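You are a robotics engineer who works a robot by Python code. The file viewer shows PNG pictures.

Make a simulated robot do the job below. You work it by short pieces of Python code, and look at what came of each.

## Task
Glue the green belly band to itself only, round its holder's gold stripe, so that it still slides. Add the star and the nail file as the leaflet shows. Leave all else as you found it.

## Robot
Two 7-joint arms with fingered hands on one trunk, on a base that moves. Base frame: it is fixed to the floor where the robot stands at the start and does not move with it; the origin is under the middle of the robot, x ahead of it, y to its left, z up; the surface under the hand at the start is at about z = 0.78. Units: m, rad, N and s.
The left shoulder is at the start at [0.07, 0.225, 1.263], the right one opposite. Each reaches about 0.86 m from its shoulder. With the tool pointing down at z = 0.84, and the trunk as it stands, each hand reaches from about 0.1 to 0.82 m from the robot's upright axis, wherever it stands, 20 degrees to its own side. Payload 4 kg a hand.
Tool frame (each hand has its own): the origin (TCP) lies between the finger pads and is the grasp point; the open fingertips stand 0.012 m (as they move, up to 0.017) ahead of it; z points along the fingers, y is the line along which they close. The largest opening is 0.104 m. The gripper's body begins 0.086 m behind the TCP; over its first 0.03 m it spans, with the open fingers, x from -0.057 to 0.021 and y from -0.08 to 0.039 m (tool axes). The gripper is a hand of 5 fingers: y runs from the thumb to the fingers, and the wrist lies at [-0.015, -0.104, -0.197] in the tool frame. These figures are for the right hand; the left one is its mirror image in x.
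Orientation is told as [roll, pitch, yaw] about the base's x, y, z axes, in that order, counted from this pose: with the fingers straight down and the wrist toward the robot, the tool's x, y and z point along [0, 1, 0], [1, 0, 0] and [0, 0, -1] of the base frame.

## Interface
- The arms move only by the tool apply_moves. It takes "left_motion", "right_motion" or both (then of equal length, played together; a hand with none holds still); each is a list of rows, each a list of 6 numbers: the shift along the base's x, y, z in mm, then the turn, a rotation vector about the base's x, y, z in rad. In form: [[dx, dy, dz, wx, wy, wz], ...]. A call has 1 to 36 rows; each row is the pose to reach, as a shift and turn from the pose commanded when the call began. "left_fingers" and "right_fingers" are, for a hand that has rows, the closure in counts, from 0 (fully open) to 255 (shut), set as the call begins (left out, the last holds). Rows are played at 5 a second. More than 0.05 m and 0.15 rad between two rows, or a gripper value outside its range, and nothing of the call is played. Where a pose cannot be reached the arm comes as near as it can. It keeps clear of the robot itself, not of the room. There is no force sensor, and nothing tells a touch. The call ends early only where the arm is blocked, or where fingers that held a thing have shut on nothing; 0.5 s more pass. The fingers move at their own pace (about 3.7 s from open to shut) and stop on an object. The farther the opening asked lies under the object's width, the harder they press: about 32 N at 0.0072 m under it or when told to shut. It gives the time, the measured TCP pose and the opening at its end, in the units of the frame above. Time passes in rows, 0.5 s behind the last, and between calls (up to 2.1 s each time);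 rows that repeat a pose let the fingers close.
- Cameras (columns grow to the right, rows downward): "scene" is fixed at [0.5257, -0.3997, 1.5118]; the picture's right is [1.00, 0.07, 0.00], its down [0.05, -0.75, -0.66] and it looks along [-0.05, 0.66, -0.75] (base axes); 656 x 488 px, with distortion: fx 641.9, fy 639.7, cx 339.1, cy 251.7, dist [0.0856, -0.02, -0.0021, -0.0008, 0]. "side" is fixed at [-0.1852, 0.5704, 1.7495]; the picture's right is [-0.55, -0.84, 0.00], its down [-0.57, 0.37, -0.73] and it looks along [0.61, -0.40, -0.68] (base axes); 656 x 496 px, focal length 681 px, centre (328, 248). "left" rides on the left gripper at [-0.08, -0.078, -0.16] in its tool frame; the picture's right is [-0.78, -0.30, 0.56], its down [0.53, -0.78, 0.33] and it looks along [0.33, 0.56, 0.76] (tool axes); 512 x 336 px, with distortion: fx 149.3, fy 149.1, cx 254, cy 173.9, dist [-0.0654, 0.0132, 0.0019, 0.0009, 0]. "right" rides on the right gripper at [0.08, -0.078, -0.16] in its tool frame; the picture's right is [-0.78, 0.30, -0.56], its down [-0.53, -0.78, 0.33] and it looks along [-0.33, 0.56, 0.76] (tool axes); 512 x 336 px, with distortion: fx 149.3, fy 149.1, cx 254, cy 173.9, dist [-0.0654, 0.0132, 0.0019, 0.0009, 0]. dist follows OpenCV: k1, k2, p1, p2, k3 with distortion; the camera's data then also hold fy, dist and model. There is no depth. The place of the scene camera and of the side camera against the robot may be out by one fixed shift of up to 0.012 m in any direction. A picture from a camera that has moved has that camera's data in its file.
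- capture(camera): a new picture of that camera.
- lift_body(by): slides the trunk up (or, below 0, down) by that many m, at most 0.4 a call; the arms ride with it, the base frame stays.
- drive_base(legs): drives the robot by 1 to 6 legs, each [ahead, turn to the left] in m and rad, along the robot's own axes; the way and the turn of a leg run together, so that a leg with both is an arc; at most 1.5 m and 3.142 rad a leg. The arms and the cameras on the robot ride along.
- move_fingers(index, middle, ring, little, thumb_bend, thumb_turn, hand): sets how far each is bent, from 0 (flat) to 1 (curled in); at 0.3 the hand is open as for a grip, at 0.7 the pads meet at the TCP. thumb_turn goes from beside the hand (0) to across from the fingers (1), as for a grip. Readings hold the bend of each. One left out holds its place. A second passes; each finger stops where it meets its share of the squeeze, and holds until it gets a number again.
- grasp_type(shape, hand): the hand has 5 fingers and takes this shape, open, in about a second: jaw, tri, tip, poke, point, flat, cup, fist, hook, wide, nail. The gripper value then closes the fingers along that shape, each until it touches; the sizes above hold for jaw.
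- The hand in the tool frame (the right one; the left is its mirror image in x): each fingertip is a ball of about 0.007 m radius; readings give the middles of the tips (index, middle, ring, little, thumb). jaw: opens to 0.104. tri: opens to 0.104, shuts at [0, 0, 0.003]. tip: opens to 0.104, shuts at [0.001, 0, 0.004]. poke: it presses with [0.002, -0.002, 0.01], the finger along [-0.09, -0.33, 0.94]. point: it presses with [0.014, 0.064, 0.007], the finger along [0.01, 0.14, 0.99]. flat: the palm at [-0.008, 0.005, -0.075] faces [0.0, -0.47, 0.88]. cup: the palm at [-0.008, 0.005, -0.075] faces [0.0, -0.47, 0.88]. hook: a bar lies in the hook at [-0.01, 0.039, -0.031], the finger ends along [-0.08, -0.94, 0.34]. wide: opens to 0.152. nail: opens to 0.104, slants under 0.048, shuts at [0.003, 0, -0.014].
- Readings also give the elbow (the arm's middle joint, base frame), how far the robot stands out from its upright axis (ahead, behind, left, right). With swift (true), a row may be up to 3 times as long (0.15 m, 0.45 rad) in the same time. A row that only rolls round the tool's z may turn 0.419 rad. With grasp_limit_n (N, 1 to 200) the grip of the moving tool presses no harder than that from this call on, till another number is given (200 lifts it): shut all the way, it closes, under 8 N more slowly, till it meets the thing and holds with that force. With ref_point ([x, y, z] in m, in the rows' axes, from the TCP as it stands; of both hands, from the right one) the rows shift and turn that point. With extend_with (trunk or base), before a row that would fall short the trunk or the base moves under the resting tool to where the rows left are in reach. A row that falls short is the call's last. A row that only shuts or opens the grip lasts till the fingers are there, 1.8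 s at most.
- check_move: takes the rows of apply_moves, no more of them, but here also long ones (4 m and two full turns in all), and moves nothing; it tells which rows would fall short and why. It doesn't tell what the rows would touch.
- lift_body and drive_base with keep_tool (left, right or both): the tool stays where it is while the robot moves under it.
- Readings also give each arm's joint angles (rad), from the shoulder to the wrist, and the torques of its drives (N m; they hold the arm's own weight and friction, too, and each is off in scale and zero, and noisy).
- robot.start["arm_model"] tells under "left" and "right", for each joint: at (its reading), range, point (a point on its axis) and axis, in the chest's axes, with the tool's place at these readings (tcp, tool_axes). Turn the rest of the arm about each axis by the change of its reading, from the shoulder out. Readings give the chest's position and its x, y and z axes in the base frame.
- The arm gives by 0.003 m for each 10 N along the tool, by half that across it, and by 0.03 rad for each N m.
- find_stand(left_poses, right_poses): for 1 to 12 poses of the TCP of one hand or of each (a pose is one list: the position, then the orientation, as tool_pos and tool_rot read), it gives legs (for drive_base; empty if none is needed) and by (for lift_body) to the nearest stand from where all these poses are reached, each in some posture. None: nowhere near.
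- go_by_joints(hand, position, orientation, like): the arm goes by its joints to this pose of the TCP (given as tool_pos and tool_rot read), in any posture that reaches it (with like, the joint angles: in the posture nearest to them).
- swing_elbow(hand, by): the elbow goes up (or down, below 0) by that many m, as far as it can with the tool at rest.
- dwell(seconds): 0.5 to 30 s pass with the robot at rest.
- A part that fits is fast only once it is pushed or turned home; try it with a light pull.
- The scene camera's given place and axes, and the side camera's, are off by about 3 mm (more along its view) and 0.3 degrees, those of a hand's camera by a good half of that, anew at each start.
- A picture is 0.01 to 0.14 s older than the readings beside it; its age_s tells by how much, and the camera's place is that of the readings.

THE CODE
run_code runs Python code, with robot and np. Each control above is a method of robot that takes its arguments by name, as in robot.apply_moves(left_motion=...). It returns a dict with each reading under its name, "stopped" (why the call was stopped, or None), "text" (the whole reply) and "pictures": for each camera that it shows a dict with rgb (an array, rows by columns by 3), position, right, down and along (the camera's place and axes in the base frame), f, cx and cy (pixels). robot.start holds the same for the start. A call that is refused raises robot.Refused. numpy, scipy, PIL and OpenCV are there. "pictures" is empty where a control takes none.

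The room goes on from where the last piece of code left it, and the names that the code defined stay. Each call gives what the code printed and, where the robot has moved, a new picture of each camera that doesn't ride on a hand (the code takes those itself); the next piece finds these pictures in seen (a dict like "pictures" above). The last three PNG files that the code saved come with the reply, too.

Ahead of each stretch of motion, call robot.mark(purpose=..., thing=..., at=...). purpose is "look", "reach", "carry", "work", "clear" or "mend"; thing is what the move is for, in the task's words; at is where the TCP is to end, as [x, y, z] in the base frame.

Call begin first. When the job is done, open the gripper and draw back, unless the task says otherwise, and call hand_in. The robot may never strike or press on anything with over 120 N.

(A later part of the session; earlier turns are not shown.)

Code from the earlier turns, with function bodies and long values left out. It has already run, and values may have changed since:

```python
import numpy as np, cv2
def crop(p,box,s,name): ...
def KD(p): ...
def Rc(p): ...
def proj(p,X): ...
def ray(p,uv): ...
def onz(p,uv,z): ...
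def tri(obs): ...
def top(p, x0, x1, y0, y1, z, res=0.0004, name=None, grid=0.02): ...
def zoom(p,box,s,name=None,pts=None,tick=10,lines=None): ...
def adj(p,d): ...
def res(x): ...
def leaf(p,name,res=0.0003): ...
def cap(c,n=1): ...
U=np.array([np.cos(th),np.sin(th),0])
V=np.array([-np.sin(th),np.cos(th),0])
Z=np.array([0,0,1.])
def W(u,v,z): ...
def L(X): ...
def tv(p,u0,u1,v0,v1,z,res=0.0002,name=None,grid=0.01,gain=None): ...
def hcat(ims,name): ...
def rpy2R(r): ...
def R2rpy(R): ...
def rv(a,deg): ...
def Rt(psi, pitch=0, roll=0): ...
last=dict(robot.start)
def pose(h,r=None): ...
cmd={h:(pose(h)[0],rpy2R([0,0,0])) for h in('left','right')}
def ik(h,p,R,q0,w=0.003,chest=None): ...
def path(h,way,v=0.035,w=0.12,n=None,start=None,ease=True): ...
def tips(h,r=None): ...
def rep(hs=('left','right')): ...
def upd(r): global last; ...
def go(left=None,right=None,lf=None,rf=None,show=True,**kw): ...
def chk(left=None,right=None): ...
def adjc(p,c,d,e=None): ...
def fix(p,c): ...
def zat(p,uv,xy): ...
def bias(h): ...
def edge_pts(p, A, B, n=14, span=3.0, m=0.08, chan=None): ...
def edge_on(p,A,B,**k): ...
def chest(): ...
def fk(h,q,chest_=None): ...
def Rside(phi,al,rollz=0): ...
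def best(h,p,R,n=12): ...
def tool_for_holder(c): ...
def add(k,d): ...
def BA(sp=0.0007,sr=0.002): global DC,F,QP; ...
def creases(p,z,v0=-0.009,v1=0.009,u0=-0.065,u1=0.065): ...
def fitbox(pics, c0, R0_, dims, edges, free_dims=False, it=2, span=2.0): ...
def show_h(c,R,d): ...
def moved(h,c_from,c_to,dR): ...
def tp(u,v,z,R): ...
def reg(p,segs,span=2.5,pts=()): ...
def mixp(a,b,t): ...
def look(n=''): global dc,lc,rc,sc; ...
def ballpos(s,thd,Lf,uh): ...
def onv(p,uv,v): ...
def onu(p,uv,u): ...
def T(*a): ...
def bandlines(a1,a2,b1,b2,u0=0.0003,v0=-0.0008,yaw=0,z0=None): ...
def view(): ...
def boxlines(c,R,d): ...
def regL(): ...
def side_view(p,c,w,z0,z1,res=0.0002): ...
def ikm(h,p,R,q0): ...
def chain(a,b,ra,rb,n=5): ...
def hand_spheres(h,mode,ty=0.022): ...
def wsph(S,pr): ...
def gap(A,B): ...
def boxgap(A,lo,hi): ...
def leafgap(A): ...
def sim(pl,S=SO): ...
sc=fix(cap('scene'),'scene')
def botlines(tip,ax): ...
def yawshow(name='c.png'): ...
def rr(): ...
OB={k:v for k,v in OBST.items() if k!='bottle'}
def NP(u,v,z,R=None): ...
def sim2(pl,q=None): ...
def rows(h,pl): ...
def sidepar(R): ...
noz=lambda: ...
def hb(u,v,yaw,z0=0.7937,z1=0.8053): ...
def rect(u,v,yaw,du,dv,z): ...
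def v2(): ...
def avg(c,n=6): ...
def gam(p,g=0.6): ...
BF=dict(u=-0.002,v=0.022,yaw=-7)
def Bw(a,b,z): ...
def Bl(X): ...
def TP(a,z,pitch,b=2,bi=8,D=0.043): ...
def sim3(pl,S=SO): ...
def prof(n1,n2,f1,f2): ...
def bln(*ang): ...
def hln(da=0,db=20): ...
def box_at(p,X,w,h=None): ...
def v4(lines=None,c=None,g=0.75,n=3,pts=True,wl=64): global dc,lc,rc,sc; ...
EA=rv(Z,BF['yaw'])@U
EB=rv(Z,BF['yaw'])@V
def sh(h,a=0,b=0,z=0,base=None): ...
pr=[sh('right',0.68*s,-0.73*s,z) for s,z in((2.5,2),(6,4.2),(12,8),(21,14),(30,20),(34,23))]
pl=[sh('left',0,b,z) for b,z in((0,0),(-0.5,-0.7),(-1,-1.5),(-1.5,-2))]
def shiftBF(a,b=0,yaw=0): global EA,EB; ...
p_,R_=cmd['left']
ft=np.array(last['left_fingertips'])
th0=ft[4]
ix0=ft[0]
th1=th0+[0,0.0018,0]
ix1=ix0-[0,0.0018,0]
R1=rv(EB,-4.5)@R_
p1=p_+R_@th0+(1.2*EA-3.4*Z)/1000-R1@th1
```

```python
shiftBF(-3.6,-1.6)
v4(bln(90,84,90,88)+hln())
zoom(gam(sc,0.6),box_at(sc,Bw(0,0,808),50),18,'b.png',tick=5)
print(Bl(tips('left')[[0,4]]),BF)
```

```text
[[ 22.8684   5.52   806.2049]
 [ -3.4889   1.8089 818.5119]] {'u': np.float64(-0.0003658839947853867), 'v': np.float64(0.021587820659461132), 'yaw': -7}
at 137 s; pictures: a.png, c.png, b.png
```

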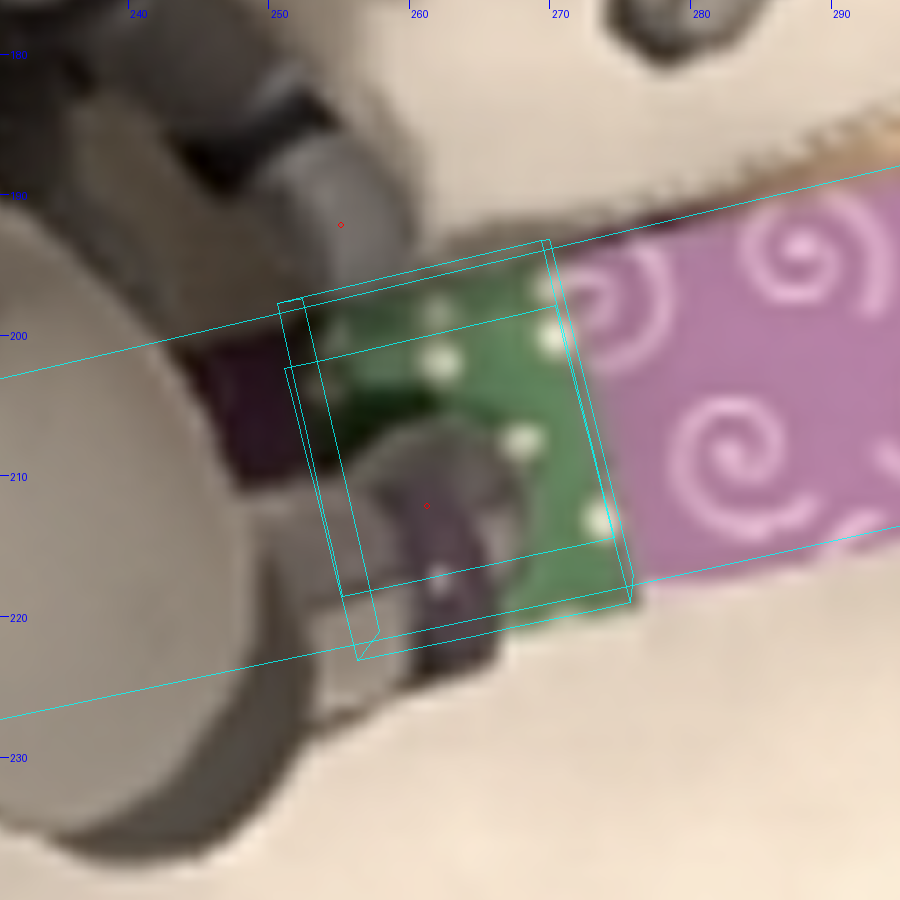

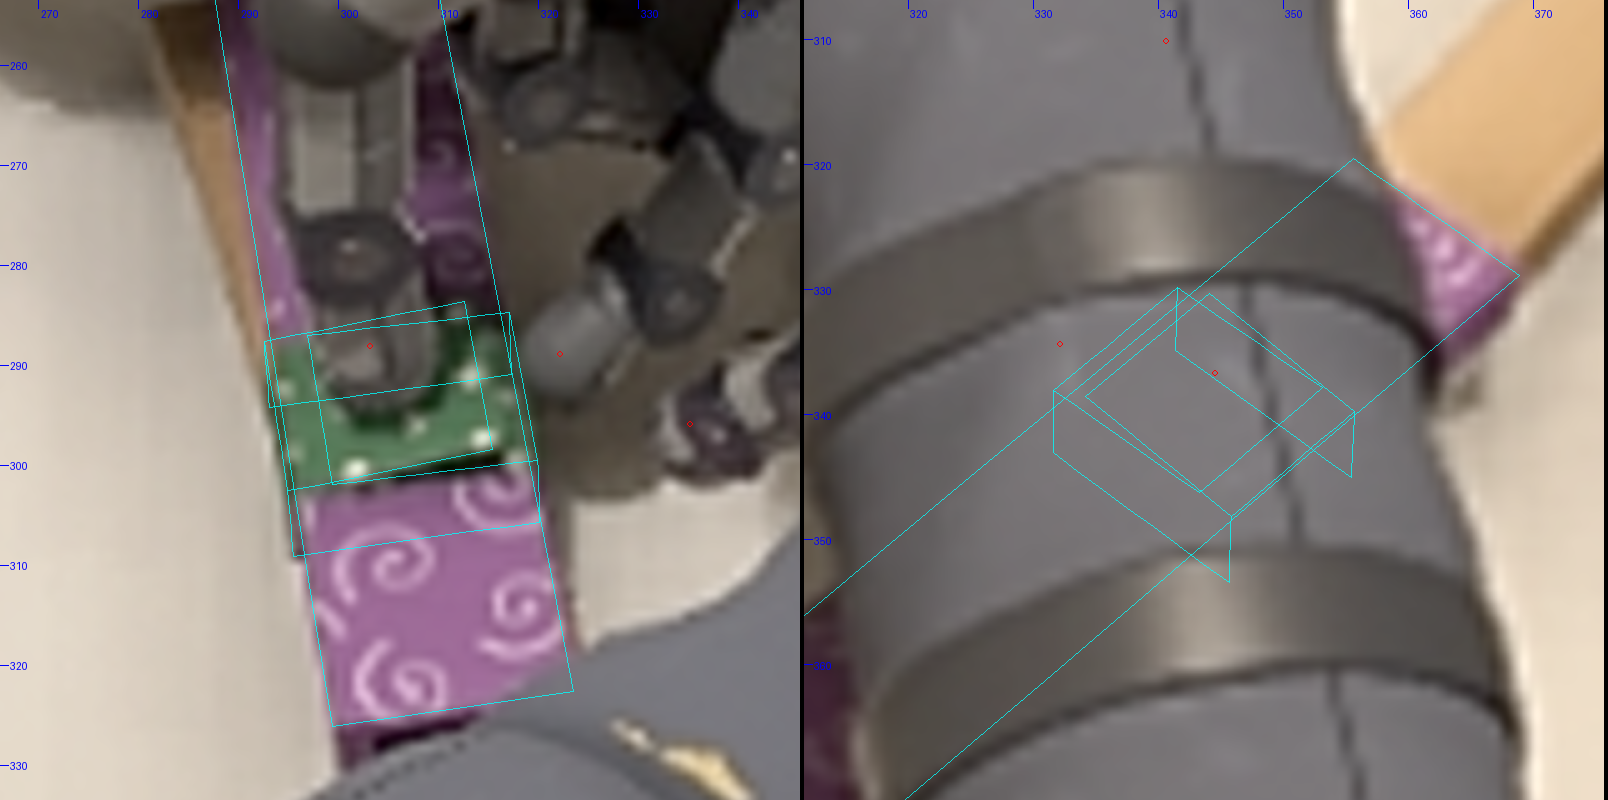

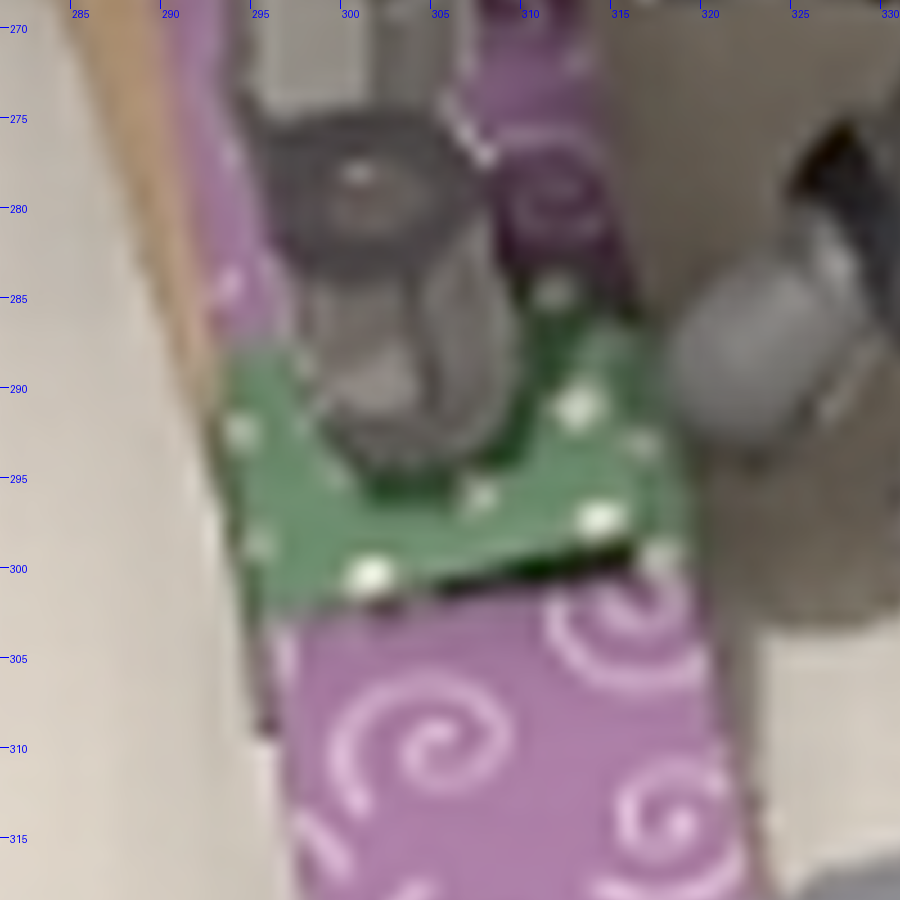

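```python
robot.mark(purpose='work',thing='green belly band (press the glued flaps together)',at=[float(x) for x in sh('left',0,0,-4.5)[0]])
go(left=[sh('left',0,0,z) for z in(-1.5,-3,-4.5)])
print(Bl(tips('left')[[0,4]]))
v4(bln(90,90,90,90)+hln())
zoom(gam(sc,0.6),box_at(sc,Bw(0,0,808),50),18,'b.png',tick=5)
```

```text
t 137.8 stopped None chest [0.0003, -0.0011, 1.2618]
left uvz [ 12.5  25.8 811.7] err mm [ 0.6 -0.6  2. ] rot err [-0.006 -0.002  0.001] w 0.0227 tip [0.61, 0.93, 0.95, 0.96, 0.61, 1.0]
  q [0.426, 0.066, -0.728, 1.534, 0.325, -1.463, 0.948] tau [10.03, -3.52, 1.22, 4.99, -0.06, 0.33, -0.09] elbow [0.1207, 0.299, 0.9691]
  tips [[-0.0005, 0.0187, 0.0036], [0.0089, -0.0041, -0.0478], [0.0259, -0.0069, -0.0556], [0.0373, -0.0081, -0.0618], [-0.0004, -0.0196, 0.0031]]
[[ 28.1033   6.9753 801.1799]
 [ -6.297    1.086  816.9624]]
at 138 s; pictures: scene, side, a.png, c.png, b.png
```

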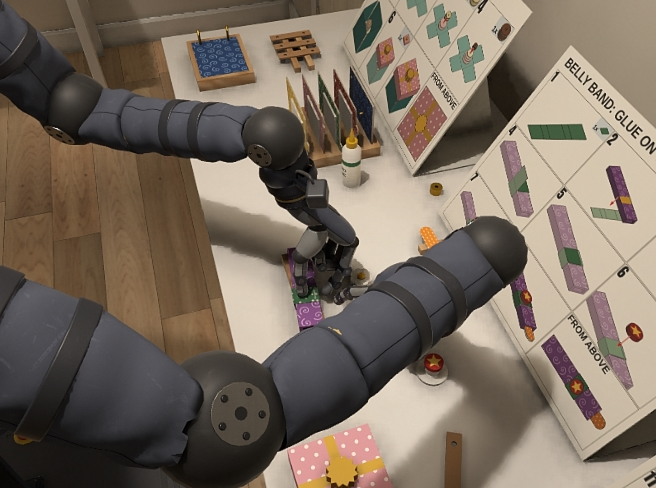

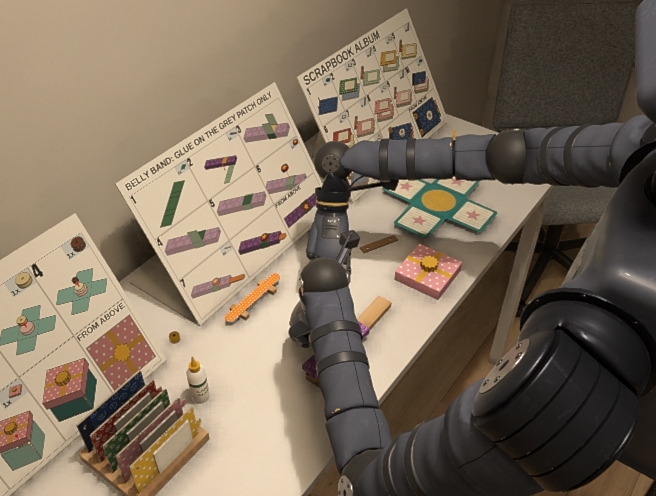

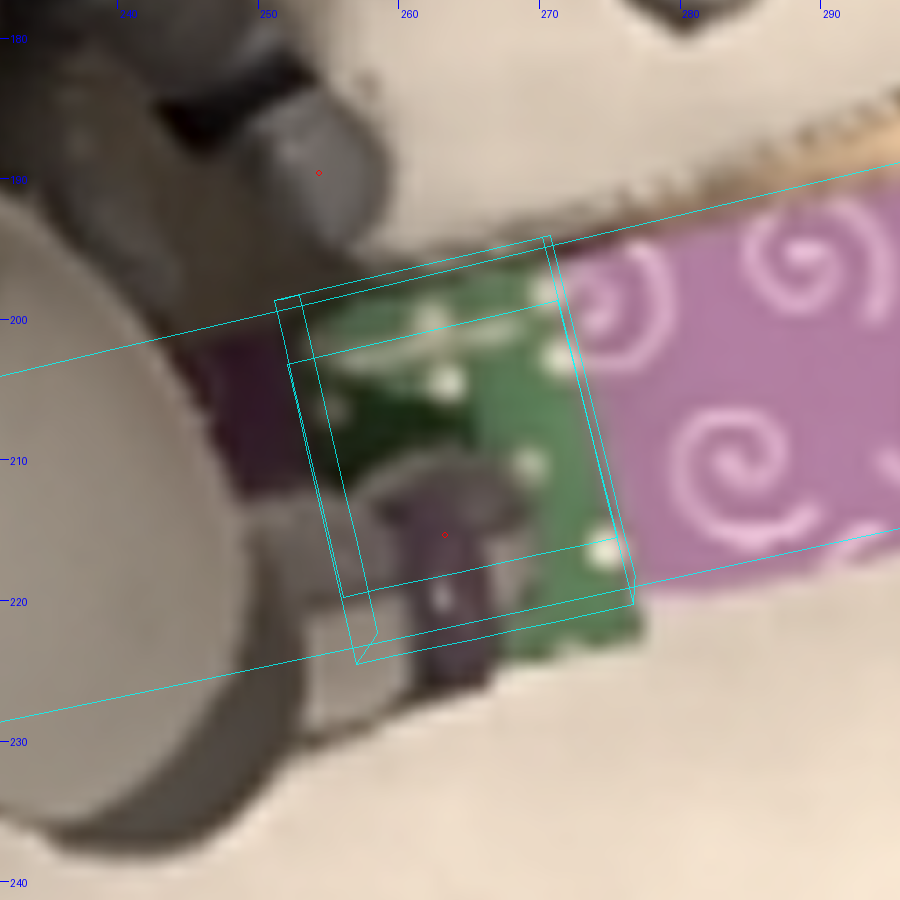

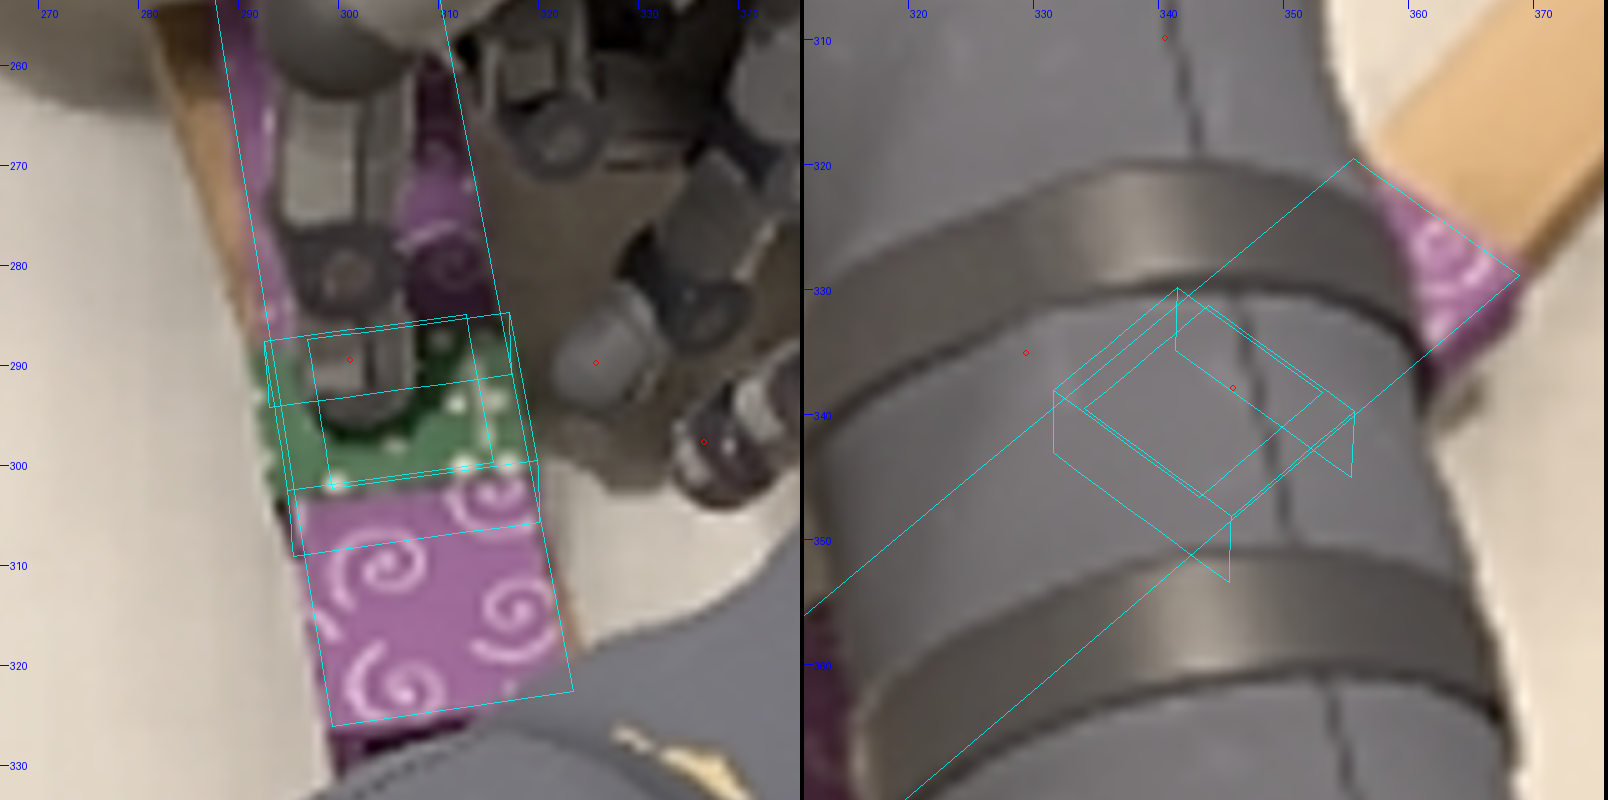

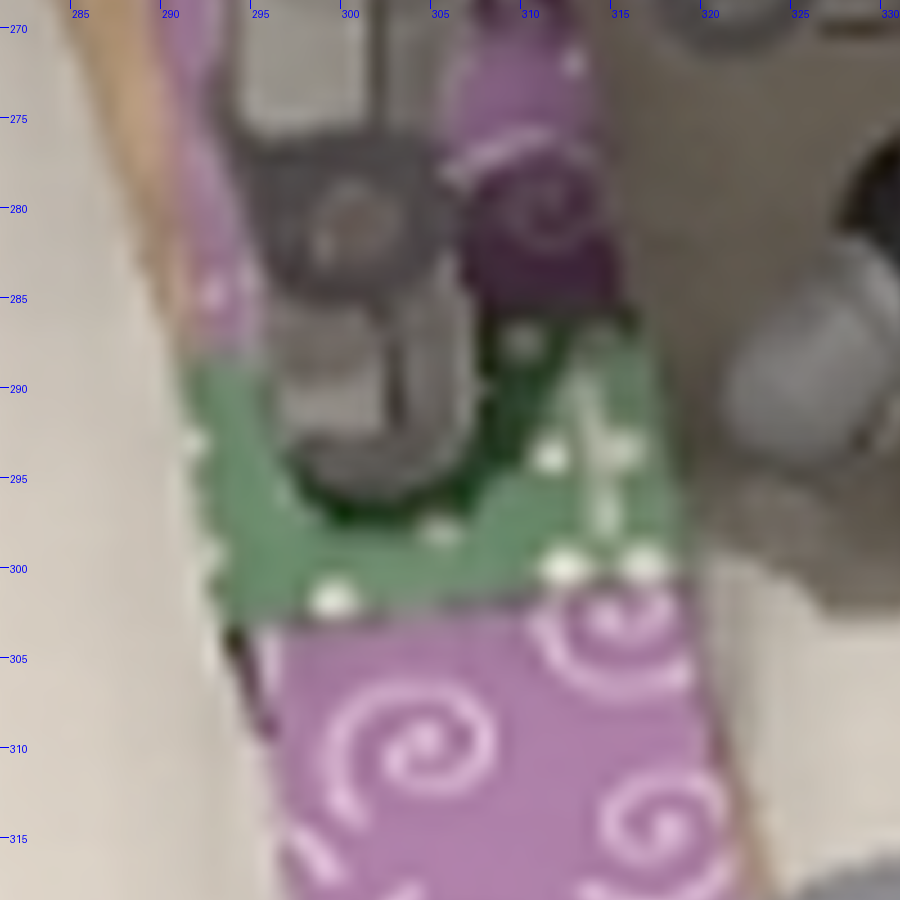

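```python
def armsph(h,S):
    q=np.array(last[h+'_joint angles']); _,_,pts=fk(h,q)
    return np.vstack([wsph(S,pose(h))]+[np.r_[pts[3]+(pts[5]-pts[3])*s,0.05] for s in np.linspace(0,1,8)])
OB2={'table':OB['table'],'holder':OB['holder'],'gift':([-0.06,-0.28,0.7],[0.05,-0.158,0.835]),'star':([0.112,-0.14,0.7],[0.139,-0.112,0.806]),'flower':([0.07,0.028,0.7],[0.102,0.06,0.79]),'bead':([0.1,-0.082,0.7],[0.12,-0.062,0.792])}
def simR(pl,S,other):
    q=np.array(last['right_joint angles'])
    for p,R in pl:
        A=wsph(S,(p,R)); q,e=ik('right',p,R,q); print(np.round(L(p)*1000),np.round(q,2),round(e*1000,1),'L',float(gap(A,other)[0]),[float(boxgap(A,*o)) for o in OB2.values()],leafgap(A))
SLA=armsph('left',hand_spheres('left','pinch',0.019))
ST=W(0.1257,-0.1262,0.8054)
H2=(ST+0.055*Z-0.005*U,Rt(0))
pr=path('right',[(W(0.108,-0.112,0.85),Rt(105,6)),H2],w=0.14); print(len(pr))
simR(pr,hand_spheres('right','flat'),SLA); chk(right=pr)
s2=avg('scene',4); d2=avg('side',4)
hcat([tv(s2,0.10,0.15,-0.152,-0.10,0.8054,res=0.00008),zoom(s2,box_at(s2,ST,50),13,None)],'a.png')
```

```text
18
[ 96. -93. 826.] [ 0.94  0.41 -1.05  0.99  1.48 -1.48 -1.67] 0.0 L 33.2 [48.8, 24.4, 51.6, 51.5, 63.0, 43.8] 128.7
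[ 100. -100.  836.] [ 0.94  0.44 -1.03  1.01  1.49 -1.46 -1.61] 0.0 L 39.5 [59.8, 39.2, 53.7, 55.4, 68.6, 53.7] 126.4
[ 107. -111.  849.] [ 0.93  0.48 -0.99  1.05  1.51 -1.43 -1.5 ] 0.0 L 41.2 [74.3, 61.4, 59.9, 59.7, 79.9, 67.0] 122.4
[ 109. -114.  851.] [ 0.91  0.52 -0.96  1.1   1.5  -1.37 -1.37] 0.0 L 43.0 [77.7, 73.4, 61.2, 60.8, 81.7, 69.9] 117.8
[ 111. -116.  853.] [ 0.88  0.55 -0.94  1.17  1.48 -1.3  -1.24] 0.0 L 48.7 [79.8, 85.5, 62.2, 61.4, 83.2, 72.0] 113.8
[ 113. -118.  854.] [ 0.85  0.58 -0.93  1.23  1.44 -1.24 -1.09] 0.0 L 58.0 [81.9, 98.4, 63.4, 61.8, 85.9, 74.3] 110.5
[ 114. -119.  856.] [ 0.82  0.61 -0.91  1.29  1.39 -1.17 -0.94] 0.0 L 69.7 [83.9, 110.0, 64.7, 62.4, 91.3, 76.8] 108.0
[ 116. -121.  857.] [ 0.79  0.64 -0.9   1.35  1.33 -1.11 -0.78] 0.0 L 83.0 [85.7, 115.1, 66.2, 63.0, 99.1, 79.5] 106.4
[ 117. -122.  858.] [ 0.76  0.66 -0.89  1.41  1.25 -1.06 -0.61] 0.0 L 85.4 [87.5, 120.3, 67.8, 63.6, 108.7, 81.3] 105.5
[ 118. -123.  858.] [ 0.73  0.68 -0.87  1.46  1.15 -1.02 -0.43] 0.0 L 73.2 [89.1, 125.3, 69.6, 64.4, 119.5, 82.4] 105.5
[ 119. -124.  859.] [ 0.69  0.68 -0.85  1.52  1.04 -1.   -0.24] 0.0 L 60.5 [90.3, 128.4, 71.6, 65.3, 131.2, 83.7] 96.2
[ 119. -125.  859.] [ 0.66  0.68 -0.83  1.56  0.91 -1.   -0.05] 0.0 L 47.7 [91.0, 128.2, 73.7, 66.1, 143.2, 85.3] 87.7
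[ 120. -125.  860.] [ 0.63  0.67 -0.81  1.6   0.78 -1.02  0.14] 0.0 L 35.1 [91.6, 127.8, 76.0, 66.8, 150.5, 87.0] 80.5
[ 120. -126.  860.] [ 0.6   0.65 -0.78  1.63  0.66 -1.06  0.31] 0.0 L 23.2 [92.0, 127.7, 78.3, 67.2, 154.3, 89.0] 74.6
[ 121. -126.  860.] [ 0.57  0.62 -0.76  1.66  0.54 -1.11  0.47] 0.0 L 12.9 [92.3, 127.7, 80.7, 67.5, 158.2, 90.7] 70.1
[ 121. -126.  860.] [ 0.55  0.59 -0.74  1.68  0.43 -1.18  0.61] 0.0 L 5.3 [92.5, 127.9, 83.2, 67.6, 159.8, 92.0] 67.1
[ 121. -126.  860.] [ 0.53  0.57 -0.73  1.69  0.36 -1.22  0.7 ] 0.0 L 2.7 [92.6, 128.2, 84.6, 67.6, 158.9, 92.8] 66.0
[ 121. -126.  860.] [ 0.53  0.56 -0.72  1.69  0.34 -1.23  0.72] 0.0 L 2.2 [92.6, 128.3, 84.7, 67.6, 158.7, 92.9] 65.8
every row is in reach
right fingertips at the last pose, as now bent (base frame): [[0.692, 0.075, 0.881], [0.607, 0.019, 0.917], [0.61, 0.004, 0.922], [0.615, -0.007, 0.926], [0.632, 0.059, 0.885]]
at 138 s; pictures: scene, side, a.png
```

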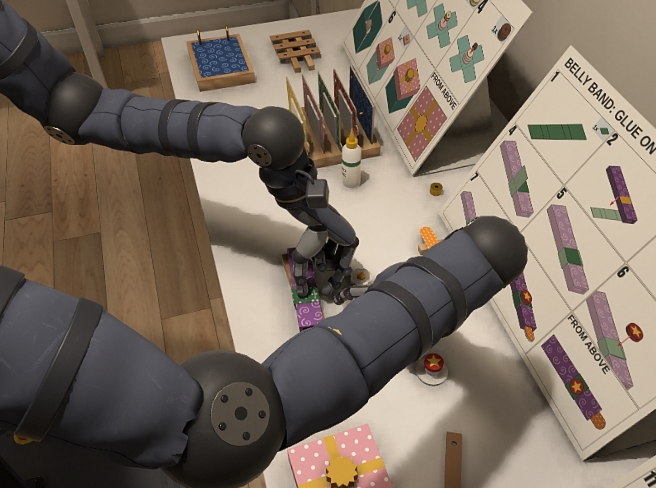

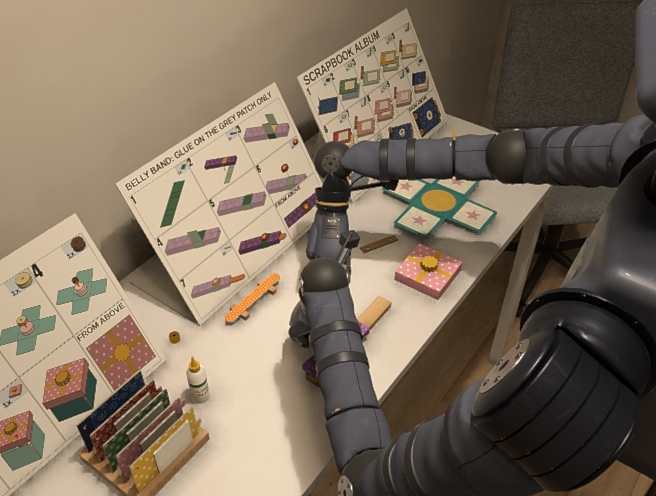

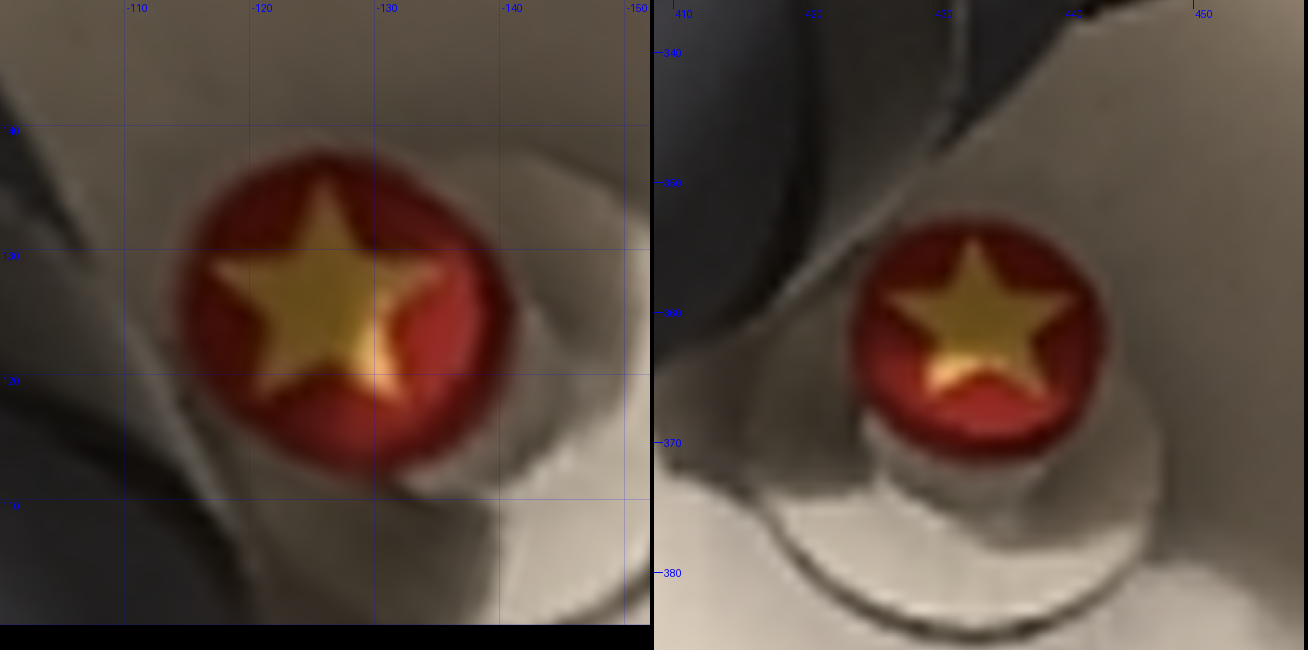

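```python
H2=(ST+0.045*Z,Rt(90))
pr=path('right',[(W(0.11,-0.112,0.845),Rt(103,4)),H2],w=0.13,v=0.02); simR(pr,hand_spheres('right','flat'),SLA)
print(gap(wsph(hand_spheres('right','tri',0.06),H2),SLA))
robot.mark(purpose='reach',thing='star',at=[float(x) for x in ST+0.006*Z])
go(left=[sh('left',0.6,0,-0.3),sh('left',1.2,0,-1.0),sh('left',1.2,0,-1.5)],right=pr)
upd(robot.grasp_type(shape='tri',hand='right')); rep()
print(Bl(tips('left')[[0,4]]))
v4(bln(90,90,90,90)+hln())
def circ(c,r,n=24): return [[c+r*(np.cos(t)*U+np.sin(t)*V) for t in np.linspace(0,2*np.pi,n+1)]]
zoom(rc,box_at(rc,ST,60),15,'b.png',tick=10,pts=[ST],lines=circ(ST,0.012)+circ(ST-0.005*Z,0.012))
```

```text
[ 95. -92. 825.] [ 0.94  0.41 -1.05  0.99  1.48 -1.48 -1.68] 0.0 L 32.6 [48.1, 23.5, 51.4, 51.0, 62.6, 43.2] 128.9
[ 98. -97. 831.] [ 0.93  0.43 -1.03  1.    1.5  -1.46 -1.62] 0.0 L 37.1 [56.1, 34.4, 52.0, 55.1, 65.3, 49.5] 126.8
[ 104. -105.  840.] [ 0.93  0.46 -0.99  1.02  1.52 -1.43 -1.54] 0.0 L 37.4 [67.4, 52.6, 54.8, 55.4, 72.3, 58.9] 121.8
[ 111. -113.  846.] [ 0.91  0.49 -0.96  1.03  1.54 -1.4  -1.47] 0.0 L 43.6 [75.6, 70.2, 58.1, 56.4, 80.7, 65.1] 115.0
[ 119. -121.  849.] [ 0.9   0.52 -0.92  1.03  1.55 -1.35 -1.4 ] 0.0 L 55.8 [80.6, 88.5, 61.7, 57.6, 89.3, 70.9] 107.2
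[ 124. -125.  850.] [ 0.88  0.53 -0.9   1.03  1.56 -1.32 -1.37] 0.0 L 65.3 [82.3, 99.6, 64.2, 58.1, 94.2, 74.4] 101.9
[ 126. -126.  850.] [ 0.88  0.53 -0.89  1.03  1.57 -1.31 -1.36] 0.0 L 68.7 [82.6, 103.2, 65.0, 58.1, 96.0, 75.6] 100.0
(np.float64(97.6), 45, 14)
t 139.8 stopped None chest [0.0001, -0.0002, 1.2627]
left uvz [ 12.5  26.  811.5] err mm [-0.6 -0.3  3.3] rot err [-0.007  0.002 -0.001] w 0.0224 tip [0.61, 0.93, 0.95, 0.96, 0.61, 1.0]
  q [0.429, 0.065, -0.726, 1.527, 0.33, -1.461, 0.944] tau [8.29, -2.59, 0.35, 3.5, -0.34, 0.29, -0.13] elbow [0.1224, 0.2967, 0.9686]
  tips [[-0.0005, 0.0187, 0.0036], [0.0092, -0.0043, -0.0466], [0.0252, -0.0073, -0.0553], [0.0373, -0.0081, -0.0618], [-0.0014, -0.0179, 0.0022]]
right uvz [ 124.  -125.4  851. ] err mm [-1.7  0.8  0.6] rot err [-0.002 -0.005 -0.001] w 0.0471 fingers [0.04, 1.0, 1.0, 1.0, 0.99, 0.87]
  q [0.88, 0.543, -0.909, 1.047, 1.576, -1.295, -1.351] tau [12.26, 2.87, 6.52, 3.04, 0.71, 0.1, -0.01] elbow [0.4217, -0.2474, 1.0869]
  tips [[0.0123, 0.0921, -0.0221], [-0.0099, -0.0067, -0.0579], [-0.025, -0.0098, -0.0628], [-0.0367, -0.0093, -0.0674], [0.0182, 0.0304, -0.0256]]
t 140.7 stopped None chest [0.0001, -0.0003, 1.2626]
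left uvz [ 12.5  25.7 811.4] err mm [-0.6 -0.6  3.2] rot err [-0.007 -0.001 -0.   ] w 0.0224 tip [0.61, 0.93, 0.95, 0.96, 0.61, 1.0]
  q [0.429, 0.065, -0.726, 1.527, 0.328, -1.461, 0.944] tau [8.01, -2.32, 0.34, 3.34, -0.33, 0.22, -0.17] elbow [0.1199, 0.3, 0.9656]
  tips [[-0.0005, 0.0187, 0.0036], [0.0092, -0.0043, -0.0466], [0.0252, -0.0073, -0.0553], [0.0373, -0.0081, -0.0618], [0.0, -0.0181, 0.0034]]
right uvz [ 123.8 -125.6  850.9] err mm [-1.9  0.6  0.5] rot err [-0.002 -0.005  0.001] w 0.0932 tri [0.31, 0.34, 0.97, 0.98, 0.35, 0.97]
  q [0.88, 0.543, -0.909, 1.047, 1.576, -1.295, -1.351] tau [13.0, 2.54, 6.63, 2.88, 0.73, 0.09, -0.04] elbow [0.4217, -0.2474, 1.0869]
  tips [[0.0087, 0.0591, 0.0018], [-0.0091, 0.0533, 0.0049], [-0.0238, -0.0088, -0.0583], [-0.0362, -0.0094, -0.064], [0.001, -0.0563, 0.0023]]
[[ 28.0609   6.8556 800.8497]
 [ -5.1747   1.5064 815.7262]]
at 141 s; pictures: scene, side, a.png, c.png, b.png
```

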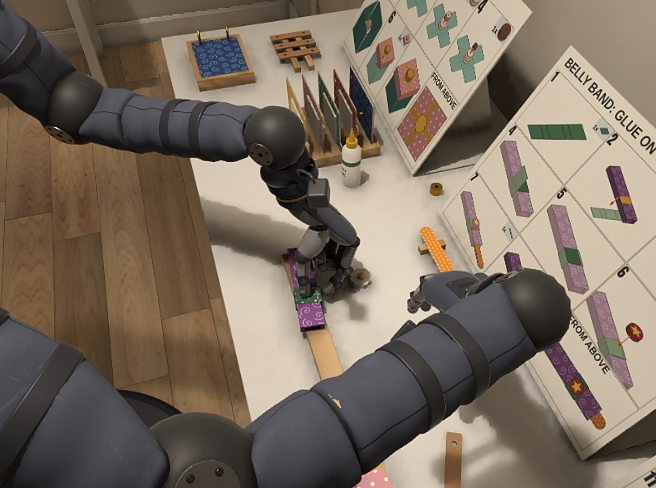

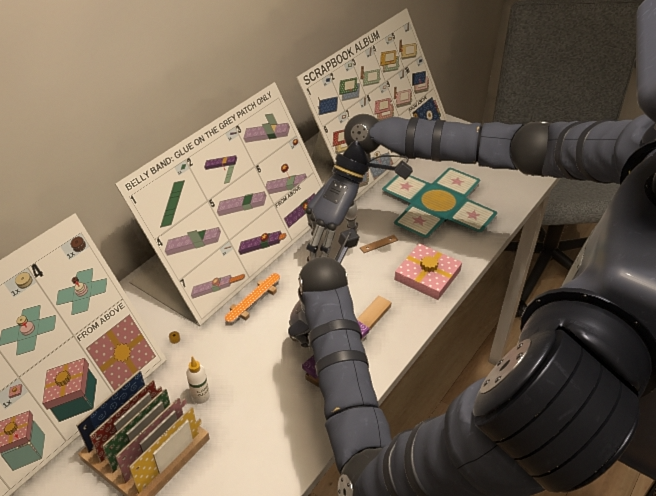

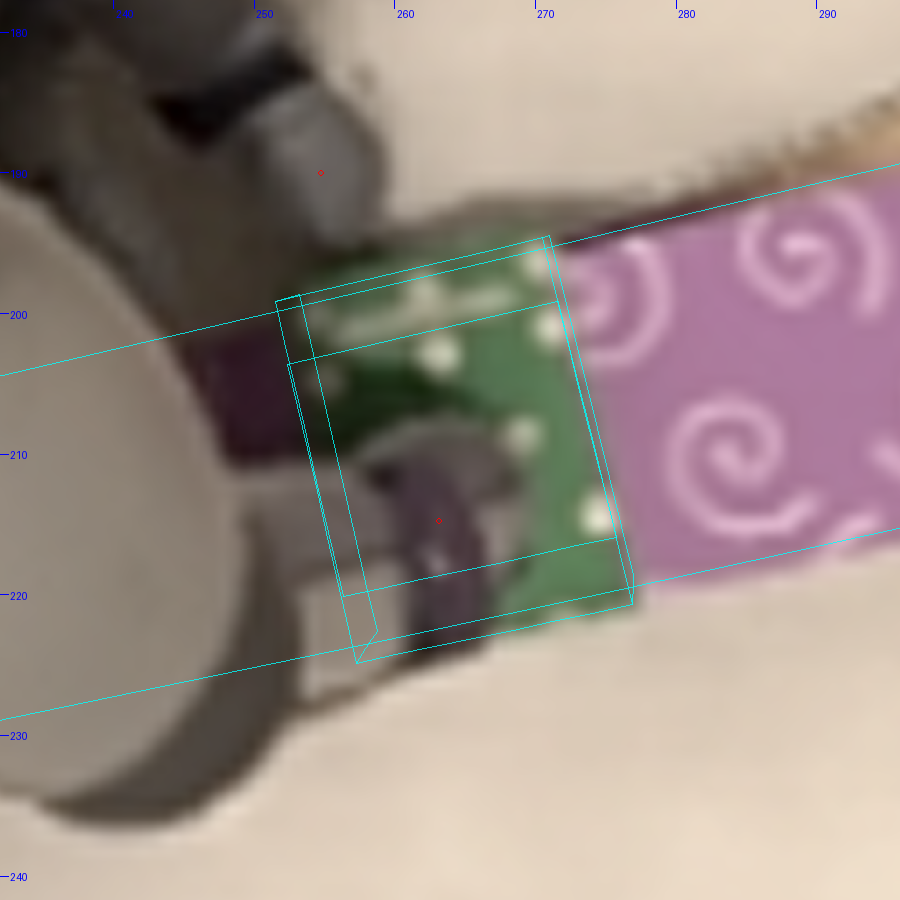

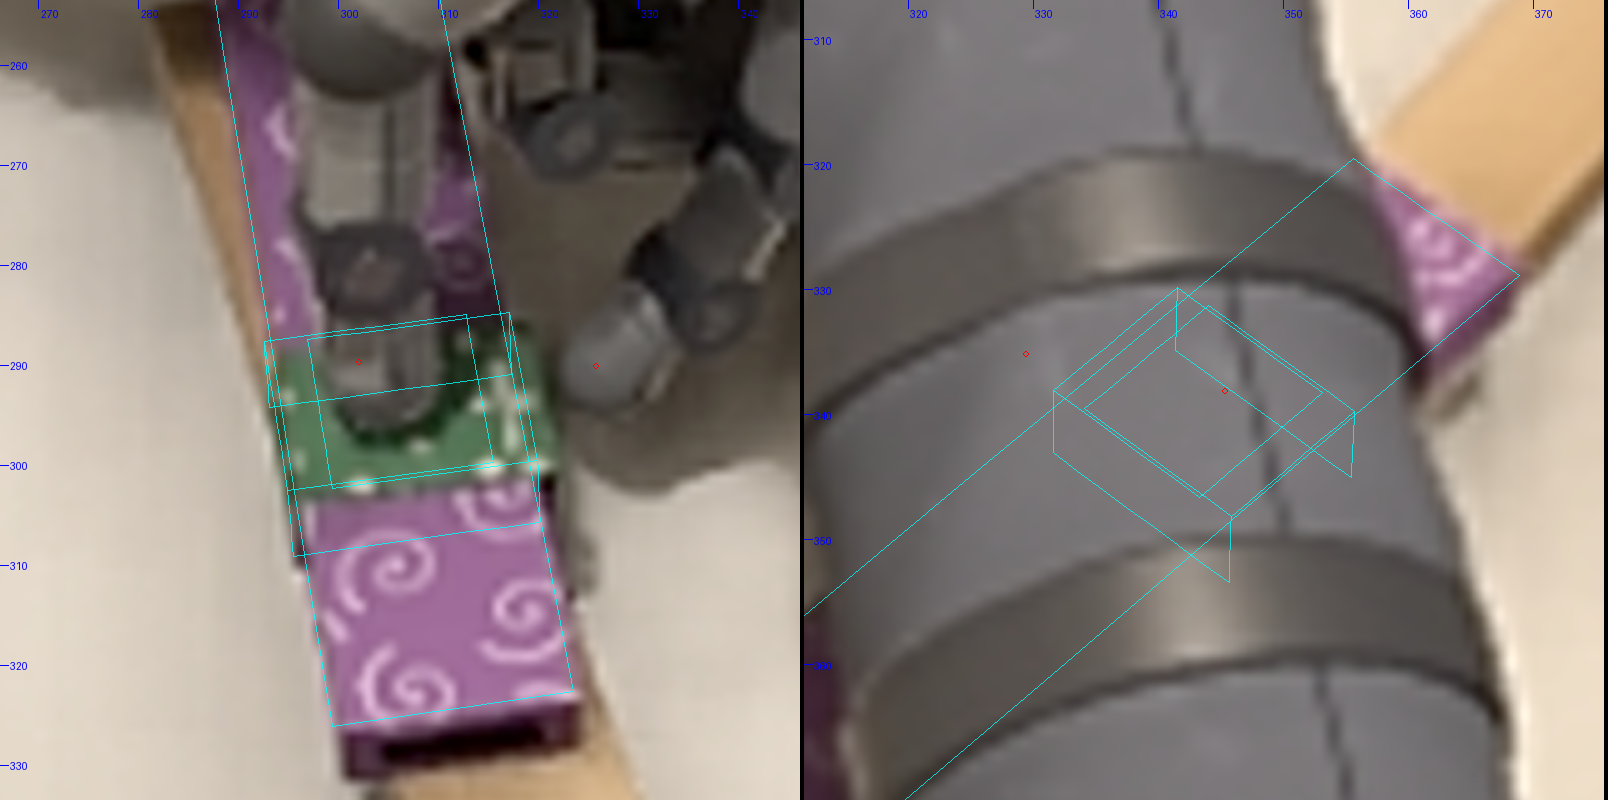

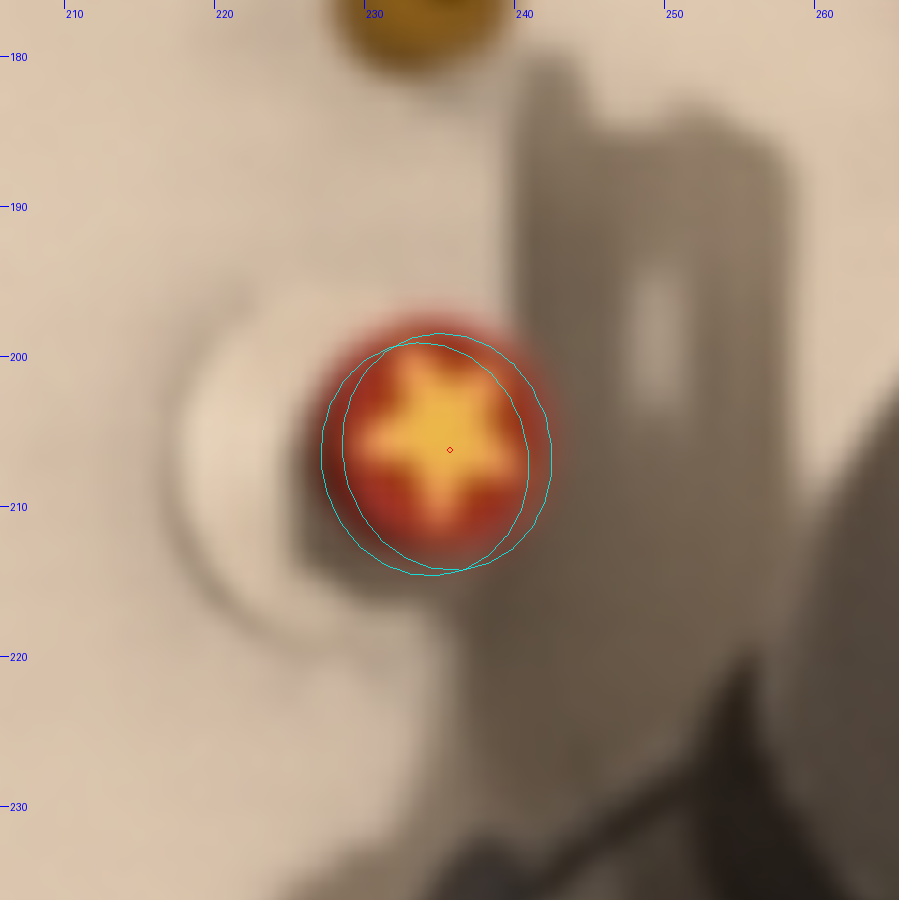

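```python
X=onz(rc,(235.1,205.3),0.8054); print(L(X)*1000)
rcS=rc
X2=T((rc,(235.1,205.3)),(s2,(433.5,361.0)))
G1=(X+0.013*Z+0.0012*U-0.0005*V,Rt(90))
pr=path('right',[G1],n=8)
go(right=pr,rf=160,grasp_limit_n=6)
rc=avg('right',4)
print(L(tips('right'))*1000)
zoom(rc,box_at(rc,ST,70),13,'b.png',tick=10,pts=[X]+list(tips('right')),lines=circ(X,0.012)+circ(X-0.005*Z,0.012))
lc=avg('left',4)
zoom(lc,box_at(lc,ST,70),13,'a.png',tick=10,pts=[X]+list(tips('right')),lines=circ(X,0.012)+circ(X-0.005*Z,0.012))
```

```text
[ 124.2009 -125.3557  805.4   ]
[ 128.1 -121.8  796.7] [array([0.3, 0. ]), array([-0.3,  0.3])]
t 143.0 stopped None chest [0.0002, -0.0004, 1.2626]
right uvz [ 123.5 -123.7  817.5] err mm [-1.9  2.2 -0.9] rot err [-0.002 -0.007  0.001] w 0.0387 tri [0.55, 0.55, 0.95, 0.96, 0.55, 1.0]
  q [0.853, 0.499, -0.908, 0.953, 1.567, -1.262, -1.428] tau [12.58, 2.66, 5.94, 3.16, 0.71, 0.05, 0.02] elbow [0.4127, -0.235, 1.0715]
  tips [[0.0083, 0.027, 0.004], [-0.0087, 0.0258, 0.0041], [-0.0248, -0.0083, -0.0547], [-0.0358, -0.0077, -0.062], [-0.0002, -0.0282, 0.0029]]
[[ 115.2151  -96.7218  813.3423]
 [ 132.216   -97.9123  813.3491]
 [ 147.9818 -131.7676  872.3806]
 [ 158.9375 -131.1321  879.744 ]
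 [ 123.7391 -151.912   814.7141]]
at 143 s; pictures: scene, side, b.png, a.png
```

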